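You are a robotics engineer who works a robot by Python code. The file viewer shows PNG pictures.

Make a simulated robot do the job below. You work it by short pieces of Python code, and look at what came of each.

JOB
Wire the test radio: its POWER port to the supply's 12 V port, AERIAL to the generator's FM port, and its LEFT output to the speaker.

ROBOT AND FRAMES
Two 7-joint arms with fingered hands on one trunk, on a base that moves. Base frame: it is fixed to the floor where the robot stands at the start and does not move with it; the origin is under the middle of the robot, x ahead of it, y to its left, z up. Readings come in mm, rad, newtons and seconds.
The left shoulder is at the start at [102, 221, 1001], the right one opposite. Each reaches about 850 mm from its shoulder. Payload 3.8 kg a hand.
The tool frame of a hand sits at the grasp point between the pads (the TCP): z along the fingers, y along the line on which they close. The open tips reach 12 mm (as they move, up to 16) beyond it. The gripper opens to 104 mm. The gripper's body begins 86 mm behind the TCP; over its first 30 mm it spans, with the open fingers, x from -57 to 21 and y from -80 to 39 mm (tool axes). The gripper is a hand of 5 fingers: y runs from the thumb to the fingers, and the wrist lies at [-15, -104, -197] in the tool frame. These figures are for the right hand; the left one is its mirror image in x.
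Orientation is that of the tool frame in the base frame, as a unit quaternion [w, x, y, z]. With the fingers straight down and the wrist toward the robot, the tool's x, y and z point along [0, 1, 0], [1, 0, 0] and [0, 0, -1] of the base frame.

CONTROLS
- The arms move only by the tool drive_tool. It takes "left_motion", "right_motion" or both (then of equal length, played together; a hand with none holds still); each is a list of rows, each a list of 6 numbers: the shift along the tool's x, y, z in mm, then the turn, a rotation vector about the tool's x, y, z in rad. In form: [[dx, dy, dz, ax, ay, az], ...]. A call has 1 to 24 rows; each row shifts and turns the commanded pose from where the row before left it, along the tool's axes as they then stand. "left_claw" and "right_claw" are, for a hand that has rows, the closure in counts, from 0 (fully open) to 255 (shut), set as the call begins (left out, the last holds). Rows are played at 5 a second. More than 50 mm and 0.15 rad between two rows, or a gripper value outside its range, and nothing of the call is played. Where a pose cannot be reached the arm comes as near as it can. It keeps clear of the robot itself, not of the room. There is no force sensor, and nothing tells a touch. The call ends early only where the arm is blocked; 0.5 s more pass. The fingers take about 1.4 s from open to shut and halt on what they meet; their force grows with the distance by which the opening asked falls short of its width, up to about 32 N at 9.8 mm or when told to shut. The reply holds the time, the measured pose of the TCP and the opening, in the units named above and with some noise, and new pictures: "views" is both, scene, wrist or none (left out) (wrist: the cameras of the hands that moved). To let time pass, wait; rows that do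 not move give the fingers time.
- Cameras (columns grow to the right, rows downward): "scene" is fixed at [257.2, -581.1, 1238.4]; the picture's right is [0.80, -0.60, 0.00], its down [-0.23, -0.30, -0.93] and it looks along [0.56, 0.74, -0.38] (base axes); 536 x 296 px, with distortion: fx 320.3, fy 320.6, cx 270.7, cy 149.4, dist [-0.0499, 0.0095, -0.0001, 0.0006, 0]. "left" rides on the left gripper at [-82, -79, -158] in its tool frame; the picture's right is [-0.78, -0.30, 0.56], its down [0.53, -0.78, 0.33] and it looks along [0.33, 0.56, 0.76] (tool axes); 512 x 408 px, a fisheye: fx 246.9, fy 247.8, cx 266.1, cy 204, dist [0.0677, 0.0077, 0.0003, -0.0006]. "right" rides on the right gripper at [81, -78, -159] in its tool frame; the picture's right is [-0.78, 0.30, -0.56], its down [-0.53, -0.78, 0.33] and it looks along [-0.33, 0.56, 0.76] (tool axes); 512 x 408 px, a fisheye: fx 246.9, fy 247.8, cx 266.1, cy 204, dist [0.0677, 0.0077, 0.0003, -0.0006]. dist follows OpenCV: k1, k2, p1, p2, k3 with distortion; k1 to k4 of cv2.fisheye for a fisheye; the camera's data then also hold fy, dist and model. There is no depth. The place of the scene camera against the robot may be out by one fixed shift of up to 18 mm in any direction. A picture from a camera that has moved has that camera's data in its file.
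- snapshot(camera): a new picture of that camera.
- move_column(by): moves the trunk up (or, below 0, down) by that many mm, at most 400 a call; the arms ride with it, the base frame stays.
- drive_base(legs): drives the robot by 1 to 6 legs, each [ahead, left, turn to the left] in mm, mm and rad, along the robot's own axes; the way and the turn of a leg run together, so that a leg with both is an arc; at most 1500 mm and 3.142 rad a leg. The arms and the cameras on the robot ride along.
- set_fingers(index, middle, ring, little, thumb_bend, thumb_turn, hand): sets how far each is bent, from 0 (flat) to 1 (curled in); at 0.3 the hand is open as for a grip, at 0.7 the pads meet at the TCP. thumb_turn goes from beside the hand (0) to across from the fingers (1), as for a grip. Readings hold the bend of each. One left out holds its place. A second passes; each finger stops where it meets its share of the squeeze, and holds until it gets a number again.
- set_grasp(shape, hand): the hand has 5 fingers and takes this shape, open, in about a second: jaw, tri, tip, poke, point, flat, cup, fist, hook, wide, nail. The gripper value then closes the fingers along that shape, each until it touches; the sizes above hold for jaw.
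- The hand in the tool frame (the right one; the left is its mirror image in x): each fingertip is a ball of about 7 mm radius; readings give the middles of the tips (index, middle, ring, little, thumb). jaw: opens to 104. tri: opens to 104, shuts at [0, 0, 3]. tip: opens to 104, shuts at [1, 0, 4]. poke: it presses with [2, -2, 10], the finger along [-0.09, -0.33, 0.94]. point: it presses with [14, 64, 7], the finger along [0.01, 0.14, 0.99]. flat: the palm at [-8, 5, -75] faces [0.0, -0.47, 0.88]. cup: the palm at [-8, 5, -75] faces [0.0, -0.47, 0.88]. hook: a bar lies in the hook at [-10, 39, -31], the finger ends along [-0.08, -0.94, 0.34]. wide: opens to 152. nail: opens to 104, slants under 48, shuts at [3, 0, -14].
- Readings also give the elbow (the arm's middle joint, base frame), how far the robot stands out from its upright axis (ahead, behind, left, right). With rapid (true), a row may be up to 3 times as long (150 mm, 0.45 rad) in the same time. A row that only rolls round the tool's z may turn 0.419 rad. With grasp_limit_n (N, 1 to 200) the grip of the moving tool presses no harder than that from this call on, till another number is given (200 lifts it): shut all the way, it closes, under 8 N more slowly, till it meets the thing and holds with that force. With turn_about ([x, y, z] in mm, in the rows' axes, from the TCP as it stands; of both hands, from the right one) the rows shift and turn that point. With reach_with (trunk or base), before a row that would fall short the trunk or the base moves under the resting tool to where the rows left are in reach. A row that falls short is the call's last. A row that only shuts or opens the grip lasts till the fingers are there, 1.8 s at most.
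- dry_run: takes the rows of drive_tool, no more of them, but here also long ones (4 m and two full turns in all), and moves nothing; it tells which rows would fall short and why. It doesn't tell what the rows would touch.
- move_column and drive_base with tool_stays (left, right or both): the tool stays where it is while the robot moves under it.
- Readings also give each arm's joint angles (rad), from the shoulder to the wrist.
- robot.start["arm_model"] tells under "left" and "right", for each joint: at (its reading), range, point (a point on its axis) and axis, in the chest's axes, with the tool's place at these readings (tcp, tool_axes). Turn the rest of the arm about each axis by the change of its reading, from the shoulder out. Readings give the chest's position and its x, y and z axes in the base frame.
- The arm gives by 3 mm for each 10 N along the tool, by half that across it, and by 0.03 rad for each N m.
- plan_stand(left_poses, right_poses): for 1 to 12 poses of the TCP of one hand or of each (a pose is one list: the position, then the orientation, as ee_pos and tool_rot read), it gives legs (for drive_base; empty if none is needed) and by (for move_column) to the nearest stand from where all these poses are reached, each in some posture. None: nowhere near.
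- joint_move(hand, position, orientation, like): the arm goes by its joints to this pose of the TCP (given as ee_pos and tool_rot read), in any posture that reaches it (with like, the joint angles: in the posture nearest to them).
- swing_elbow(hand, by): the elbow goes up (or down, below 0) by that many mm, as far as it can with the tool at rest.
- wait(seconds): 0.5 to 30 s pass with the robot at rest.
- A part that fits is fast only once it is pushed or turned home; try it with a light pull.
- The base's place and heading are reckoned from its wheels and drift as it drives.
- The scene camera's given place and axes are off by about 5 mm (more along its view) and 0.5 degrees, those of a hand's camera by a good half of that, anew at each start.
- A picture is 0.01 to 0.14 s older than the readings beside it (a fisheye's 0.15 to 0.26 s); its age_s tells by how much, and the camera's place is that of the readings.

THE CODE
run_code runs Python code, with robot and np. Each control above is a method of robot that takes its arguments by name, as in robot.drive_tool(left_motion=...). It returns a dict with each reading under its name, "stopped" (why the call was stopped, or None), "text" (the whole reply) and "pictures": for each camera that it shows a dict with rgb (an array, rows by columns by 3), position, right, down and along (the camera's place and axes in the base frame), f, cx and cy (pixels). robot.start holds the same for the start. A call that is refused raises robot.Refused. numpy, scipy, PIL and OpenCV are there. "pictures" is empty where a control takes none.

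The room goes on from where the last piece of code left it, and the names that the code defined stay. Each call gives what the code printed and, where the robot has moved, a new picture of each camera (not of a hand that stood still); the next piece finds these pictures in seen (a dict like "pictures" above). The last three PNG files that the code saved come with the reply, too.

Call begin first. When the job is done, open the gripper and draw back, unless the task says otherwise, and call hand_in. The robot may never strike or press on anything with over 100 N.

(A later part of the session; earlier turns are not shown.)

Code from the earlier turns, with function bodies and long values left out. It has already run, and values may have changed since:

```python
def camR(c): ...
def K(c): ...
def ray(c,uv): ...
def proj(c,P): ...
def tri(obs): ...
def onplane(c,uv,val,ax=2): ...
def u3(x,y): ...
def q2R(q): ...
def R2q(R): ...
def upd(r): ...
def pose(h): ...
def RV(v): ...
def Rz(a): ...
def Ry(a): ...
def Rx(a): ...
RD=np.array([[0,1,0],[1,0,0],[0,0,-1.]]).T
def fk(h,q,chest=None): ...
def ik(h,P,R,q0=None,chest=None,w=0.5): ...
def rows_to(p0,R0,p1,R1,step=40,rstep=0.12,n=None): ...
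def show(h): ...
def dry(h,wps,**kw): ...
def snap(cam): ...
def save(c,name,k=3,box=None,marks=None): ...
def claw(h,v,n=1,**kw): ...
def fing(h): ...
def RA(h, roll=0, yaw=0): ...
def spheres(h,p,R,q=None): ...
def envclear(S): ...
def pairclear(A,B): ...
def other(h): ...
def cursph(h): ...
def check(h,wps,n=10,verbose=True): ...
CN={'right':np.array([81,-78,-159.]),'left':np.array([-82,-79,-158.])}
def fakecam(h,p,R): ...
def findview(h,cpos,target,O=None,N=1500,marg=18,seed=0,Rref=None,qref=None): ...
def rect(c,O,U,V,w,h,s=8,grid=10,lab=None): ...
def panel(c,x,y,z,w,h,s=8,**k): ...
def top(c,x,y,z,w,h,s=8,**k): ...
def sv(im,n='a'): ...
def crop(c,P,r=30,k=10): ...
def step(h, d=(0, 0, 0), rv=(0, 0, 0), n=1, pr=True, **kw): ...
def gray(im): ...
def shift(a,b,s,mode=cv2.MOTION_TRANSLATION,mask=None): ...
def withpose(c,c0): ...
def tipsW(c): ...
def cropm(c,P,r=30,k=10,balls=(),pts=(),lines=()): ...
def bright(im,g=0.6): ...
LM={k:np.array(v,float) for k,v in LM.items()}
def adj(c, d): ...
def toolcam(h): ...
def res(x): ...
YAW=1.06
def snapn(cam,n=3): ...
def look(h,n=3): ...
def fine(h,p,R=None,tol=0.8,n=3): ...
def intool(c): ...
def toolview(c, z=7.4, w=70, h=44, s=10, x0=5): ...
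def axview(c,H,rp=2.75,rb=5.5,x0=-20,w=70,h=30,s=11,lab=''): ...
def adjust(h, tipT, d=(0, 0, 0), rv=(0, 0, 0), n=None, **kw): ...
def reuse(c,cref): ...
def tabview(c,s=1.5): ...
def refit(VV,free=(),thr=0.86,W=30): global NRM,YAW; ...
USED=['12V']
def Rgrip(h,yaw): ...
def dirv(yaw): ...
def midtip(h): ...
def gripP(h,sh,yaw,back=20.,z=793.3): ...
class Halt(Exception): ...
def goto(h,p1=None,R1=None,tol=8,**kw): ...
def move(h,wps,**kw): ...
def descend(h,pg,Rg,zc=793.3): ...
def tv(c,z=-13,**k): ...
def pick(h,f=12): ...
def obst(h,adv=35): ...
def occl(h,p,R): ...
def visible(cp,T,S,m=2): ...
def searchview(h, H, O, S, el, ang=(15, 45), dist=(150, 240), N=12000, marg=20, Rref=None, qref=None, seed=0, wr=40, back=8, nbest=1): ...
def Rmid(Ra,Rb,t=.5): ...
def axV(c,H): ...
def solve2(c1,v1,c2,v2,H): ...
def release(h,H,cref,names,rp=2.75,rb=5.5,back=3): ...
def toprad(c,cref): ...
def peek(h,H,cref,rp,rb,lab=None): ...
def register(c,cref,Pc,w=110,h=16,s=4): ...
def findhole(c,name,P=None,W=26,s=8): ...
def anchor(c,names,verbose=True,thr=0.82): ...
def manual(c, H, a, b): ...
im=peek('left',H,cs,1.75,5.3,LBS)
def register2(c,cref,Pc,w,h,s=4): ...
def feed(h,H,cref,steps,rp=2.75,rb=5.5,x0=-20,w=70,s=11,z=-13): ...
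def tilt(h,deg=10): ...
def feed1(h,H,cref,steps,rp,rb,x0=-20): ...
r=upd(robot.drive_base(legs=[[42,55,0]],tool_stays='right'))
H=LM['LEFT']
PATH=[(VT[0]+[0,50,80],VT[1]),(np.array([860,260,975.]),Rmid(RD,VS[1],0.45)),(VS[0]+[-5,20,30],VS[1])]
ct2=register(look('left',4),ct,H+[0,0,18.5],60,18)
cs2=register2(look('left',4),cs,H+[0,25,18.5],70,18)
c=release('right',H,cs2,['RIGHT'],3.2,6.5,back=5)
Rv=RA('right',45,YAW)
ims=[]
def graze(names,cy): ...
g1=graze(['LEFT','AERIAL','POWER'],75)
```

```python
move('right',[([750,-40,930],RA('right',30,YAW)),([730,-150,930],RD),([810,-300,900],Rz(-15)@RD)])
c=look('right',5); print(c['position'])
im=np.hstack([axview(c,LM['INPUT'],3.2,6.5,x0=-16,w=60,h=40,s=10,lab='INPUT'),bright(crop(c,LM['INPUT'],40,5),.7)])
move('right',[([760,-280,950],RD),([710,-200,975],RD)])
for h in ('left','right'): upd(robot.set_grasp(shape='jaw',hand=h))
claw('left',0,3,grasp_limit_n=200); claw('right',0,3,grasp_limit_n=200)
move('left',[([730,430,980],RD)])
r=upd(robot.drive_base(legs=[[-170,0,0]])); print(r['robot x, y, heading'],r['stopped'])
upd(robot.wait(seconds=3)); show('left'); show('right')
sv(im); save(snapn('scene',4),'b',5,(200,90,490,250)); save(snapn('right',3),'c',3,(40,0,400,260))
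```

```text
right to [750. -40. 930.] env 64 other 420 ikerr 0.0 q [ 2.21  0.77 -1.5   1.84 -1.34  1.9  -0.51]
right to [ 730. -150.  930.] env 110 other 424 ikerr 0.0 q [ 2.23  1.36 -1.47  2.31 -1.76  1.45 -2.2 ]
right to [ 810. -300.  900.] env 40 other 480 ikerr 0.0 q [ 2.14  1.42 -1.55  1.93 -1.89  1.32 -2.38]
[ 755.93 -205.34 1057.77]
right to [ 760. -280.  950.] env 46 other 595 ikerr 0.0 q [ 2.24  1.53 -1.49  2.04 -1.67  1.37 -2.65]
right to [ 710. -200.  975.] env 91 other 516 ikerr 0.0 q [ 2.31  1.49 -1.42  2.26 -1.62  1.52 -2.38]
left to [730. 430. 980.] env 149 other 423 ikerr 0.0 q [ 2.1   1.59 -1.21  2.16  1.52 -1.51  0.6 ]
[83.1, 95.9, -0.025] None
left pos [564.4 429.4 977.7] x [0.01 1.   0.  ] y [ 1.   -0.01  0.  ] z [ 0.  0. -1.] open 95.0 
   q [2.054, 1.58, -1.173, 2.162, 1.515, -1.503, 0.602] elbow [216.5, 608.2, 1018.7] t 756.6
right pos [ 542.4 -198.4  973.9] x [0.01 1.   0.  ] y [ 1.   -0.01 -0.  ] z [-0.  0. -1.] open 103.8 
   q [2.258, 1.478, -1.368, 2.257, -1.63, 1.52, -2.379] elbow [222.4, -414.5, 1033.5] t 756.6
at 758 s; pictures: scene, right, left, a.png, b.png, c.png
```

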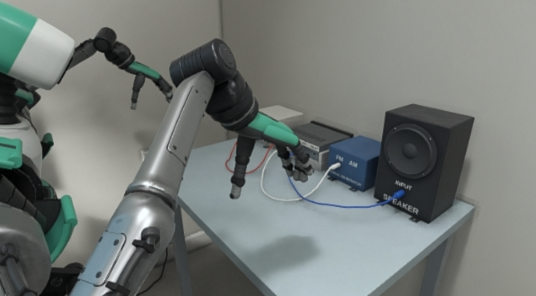

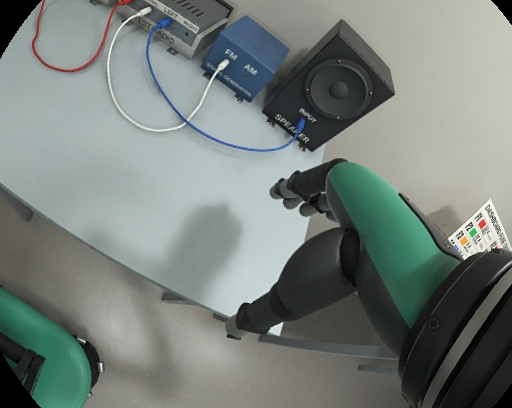

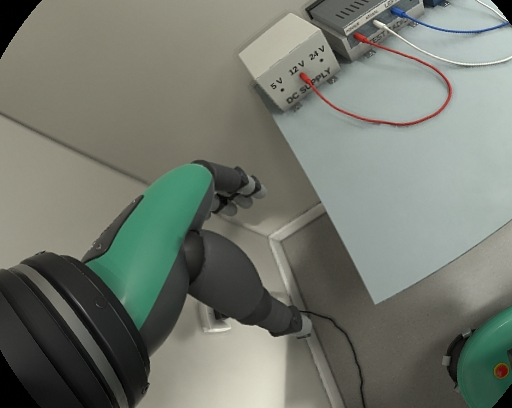

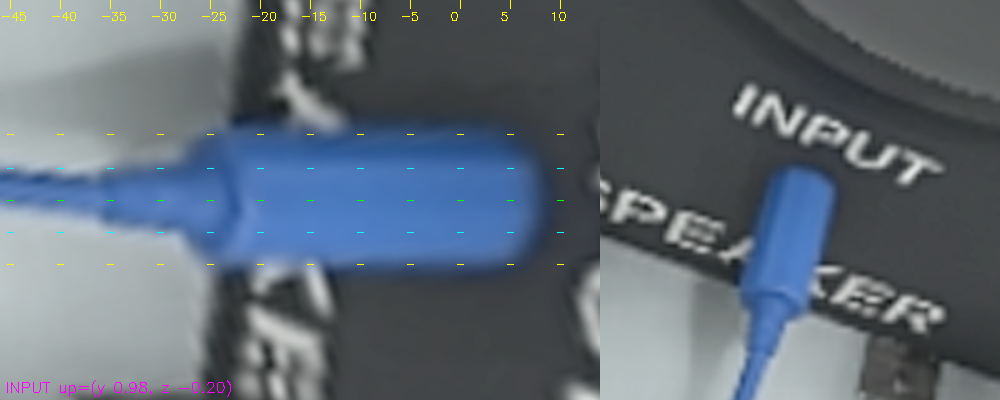

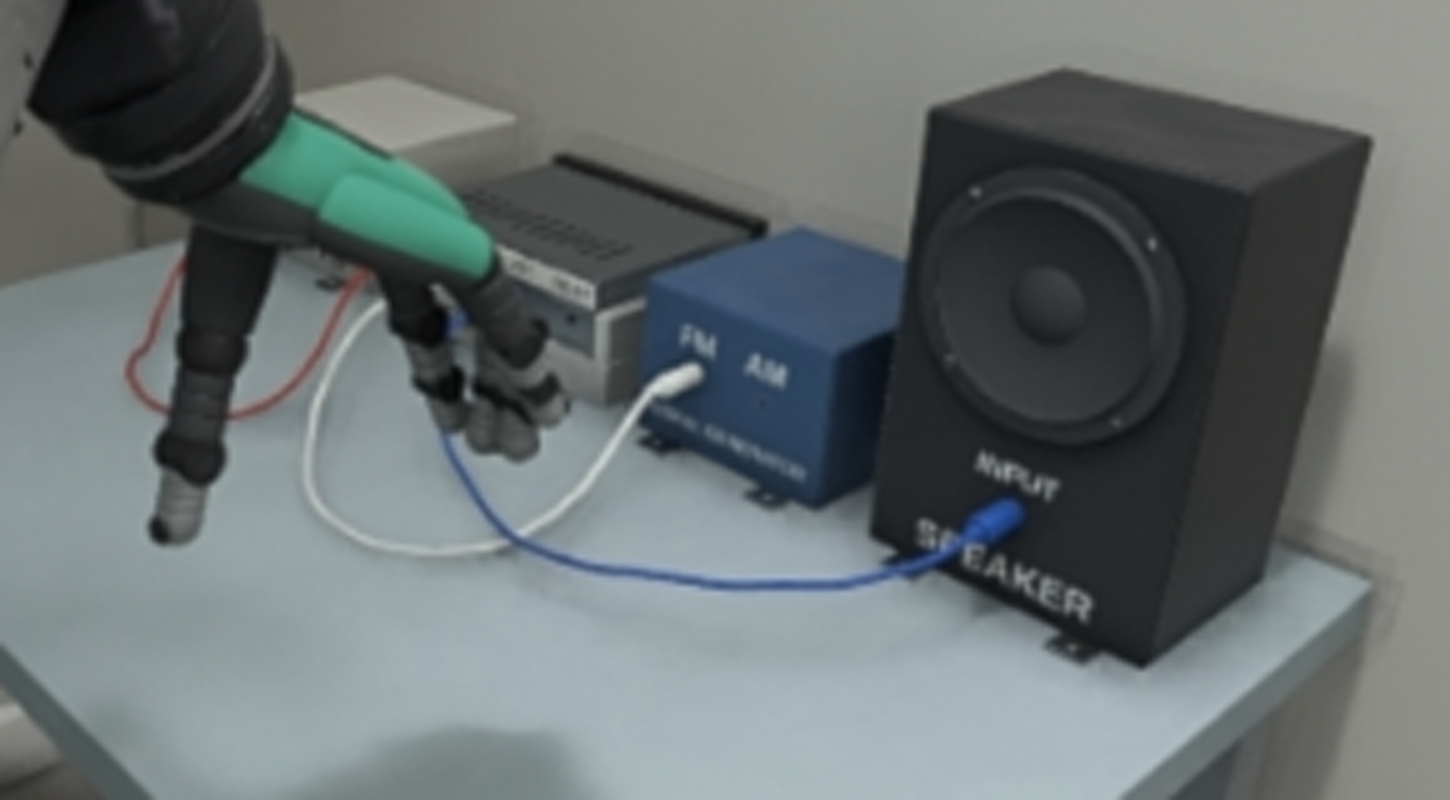

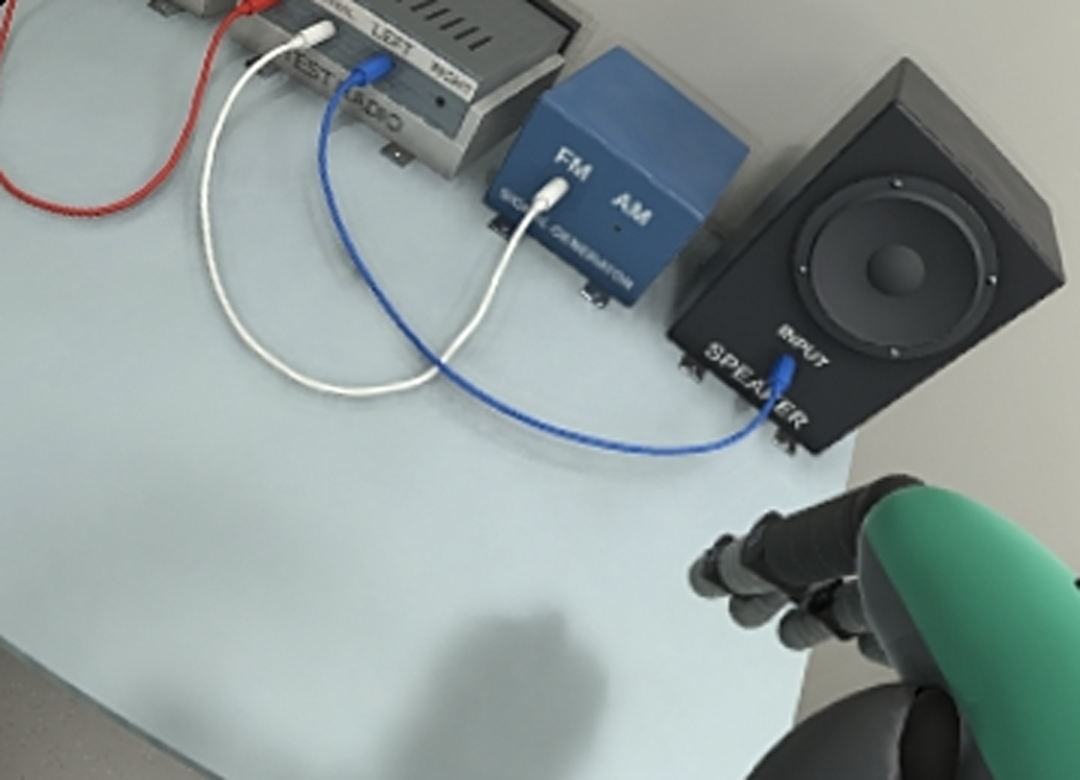

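```python
r = robot.snapshot(camera="scene")
print(r["text"][:1500])
from PIL import Image
im = Image.fromarray(r["pictures"]["scene"]["rgb"])
im.resize((im.width*3, im.height*3), Image.LANCZOS).save("final_scene.png")
for c in ("left","right"):
    q = robot.snapshot(camera=c)
    i2 = Image.fromarray(q["pictures"][c]["rgb"])
    i2.resize((i2.width*2, i2.height*2), Image.LANCZOS).save(f"final_{c}.png")
```

```text
taken
at 762 s; pictures: final_scene.png, final_left.png, final_right.png
```

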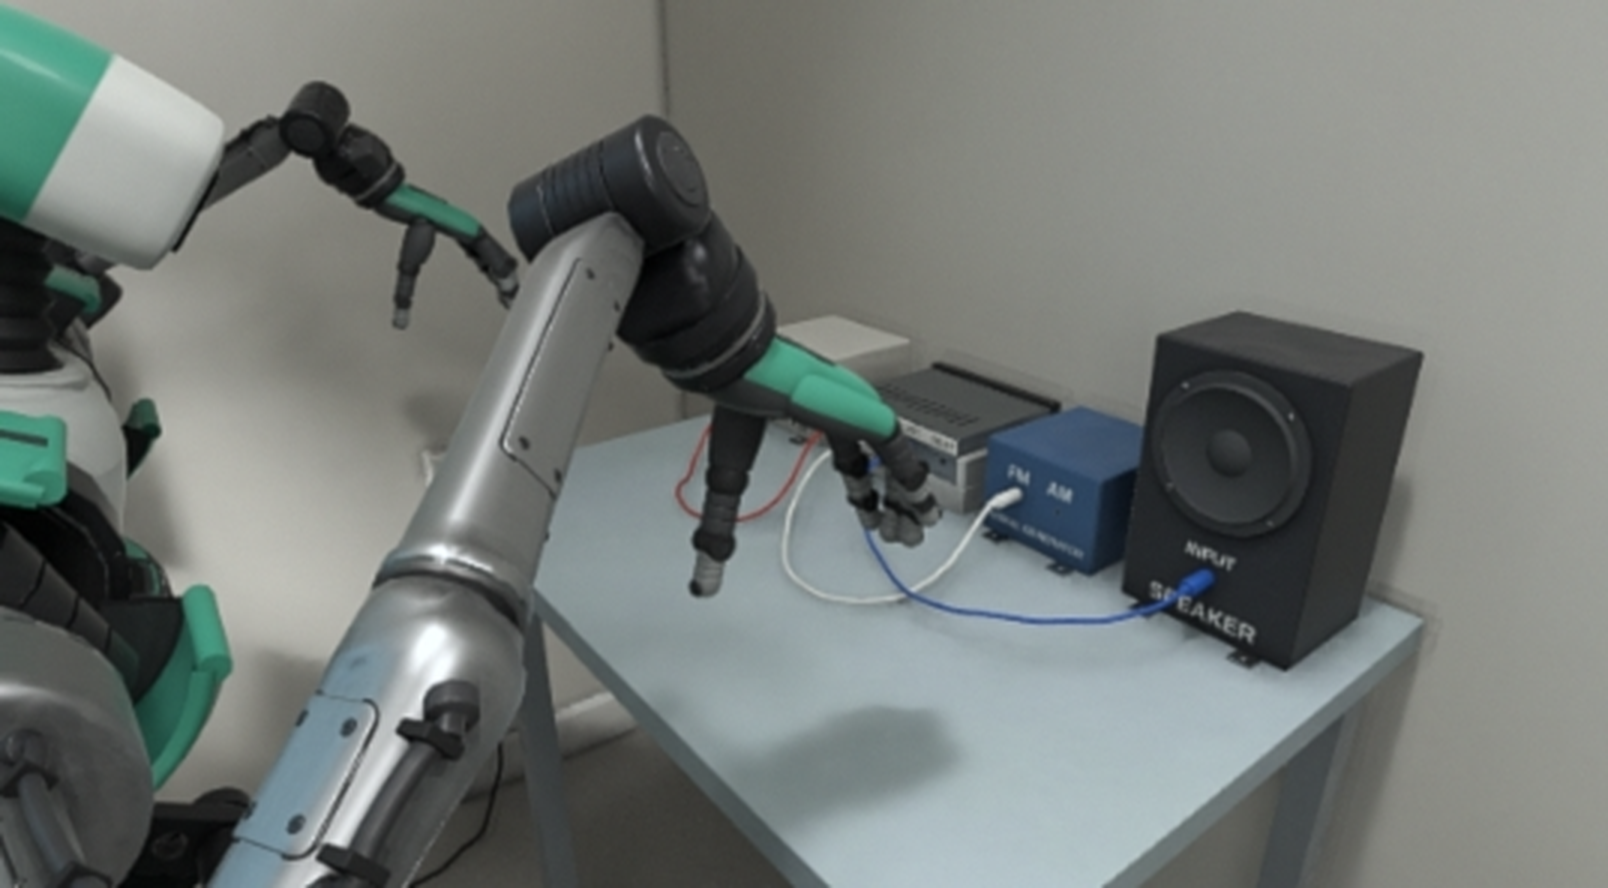

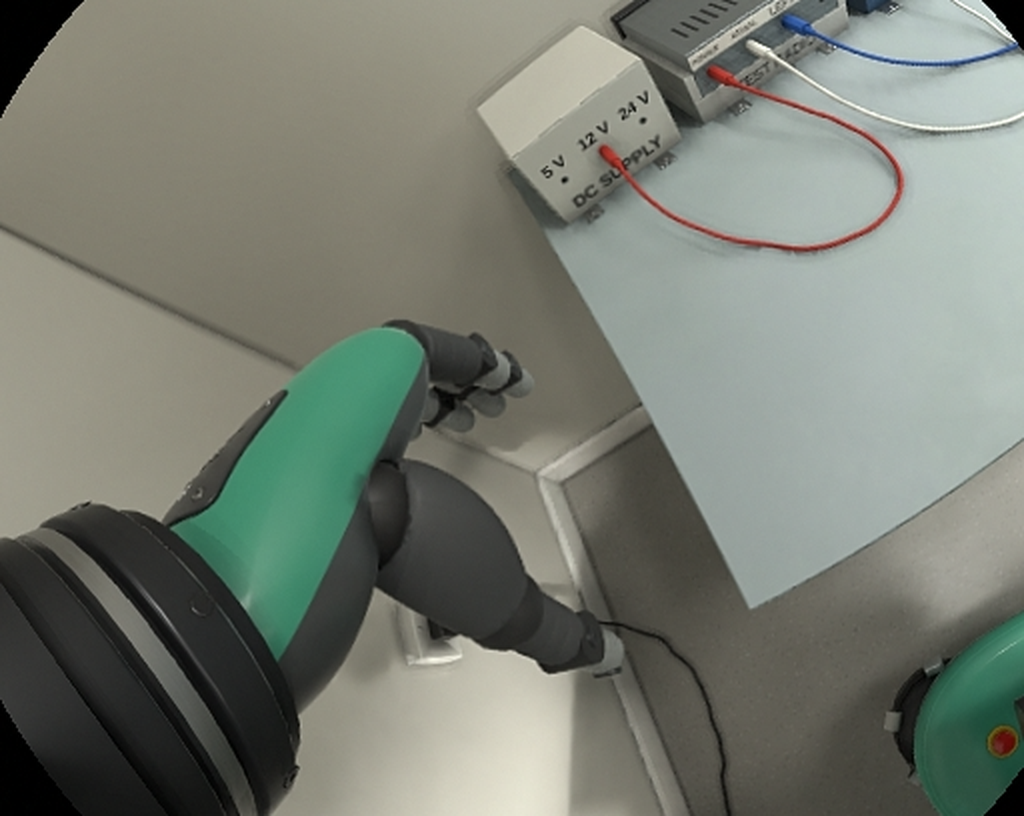

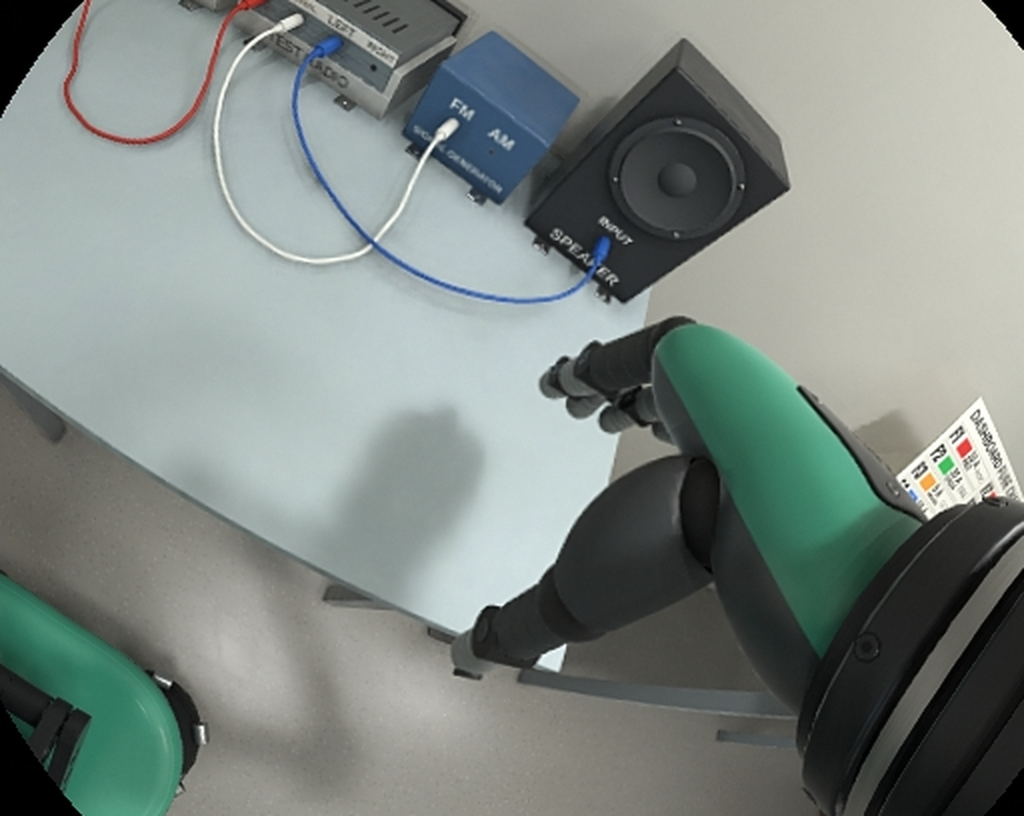

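Request:
hand_in()

```text
Handed in.
```

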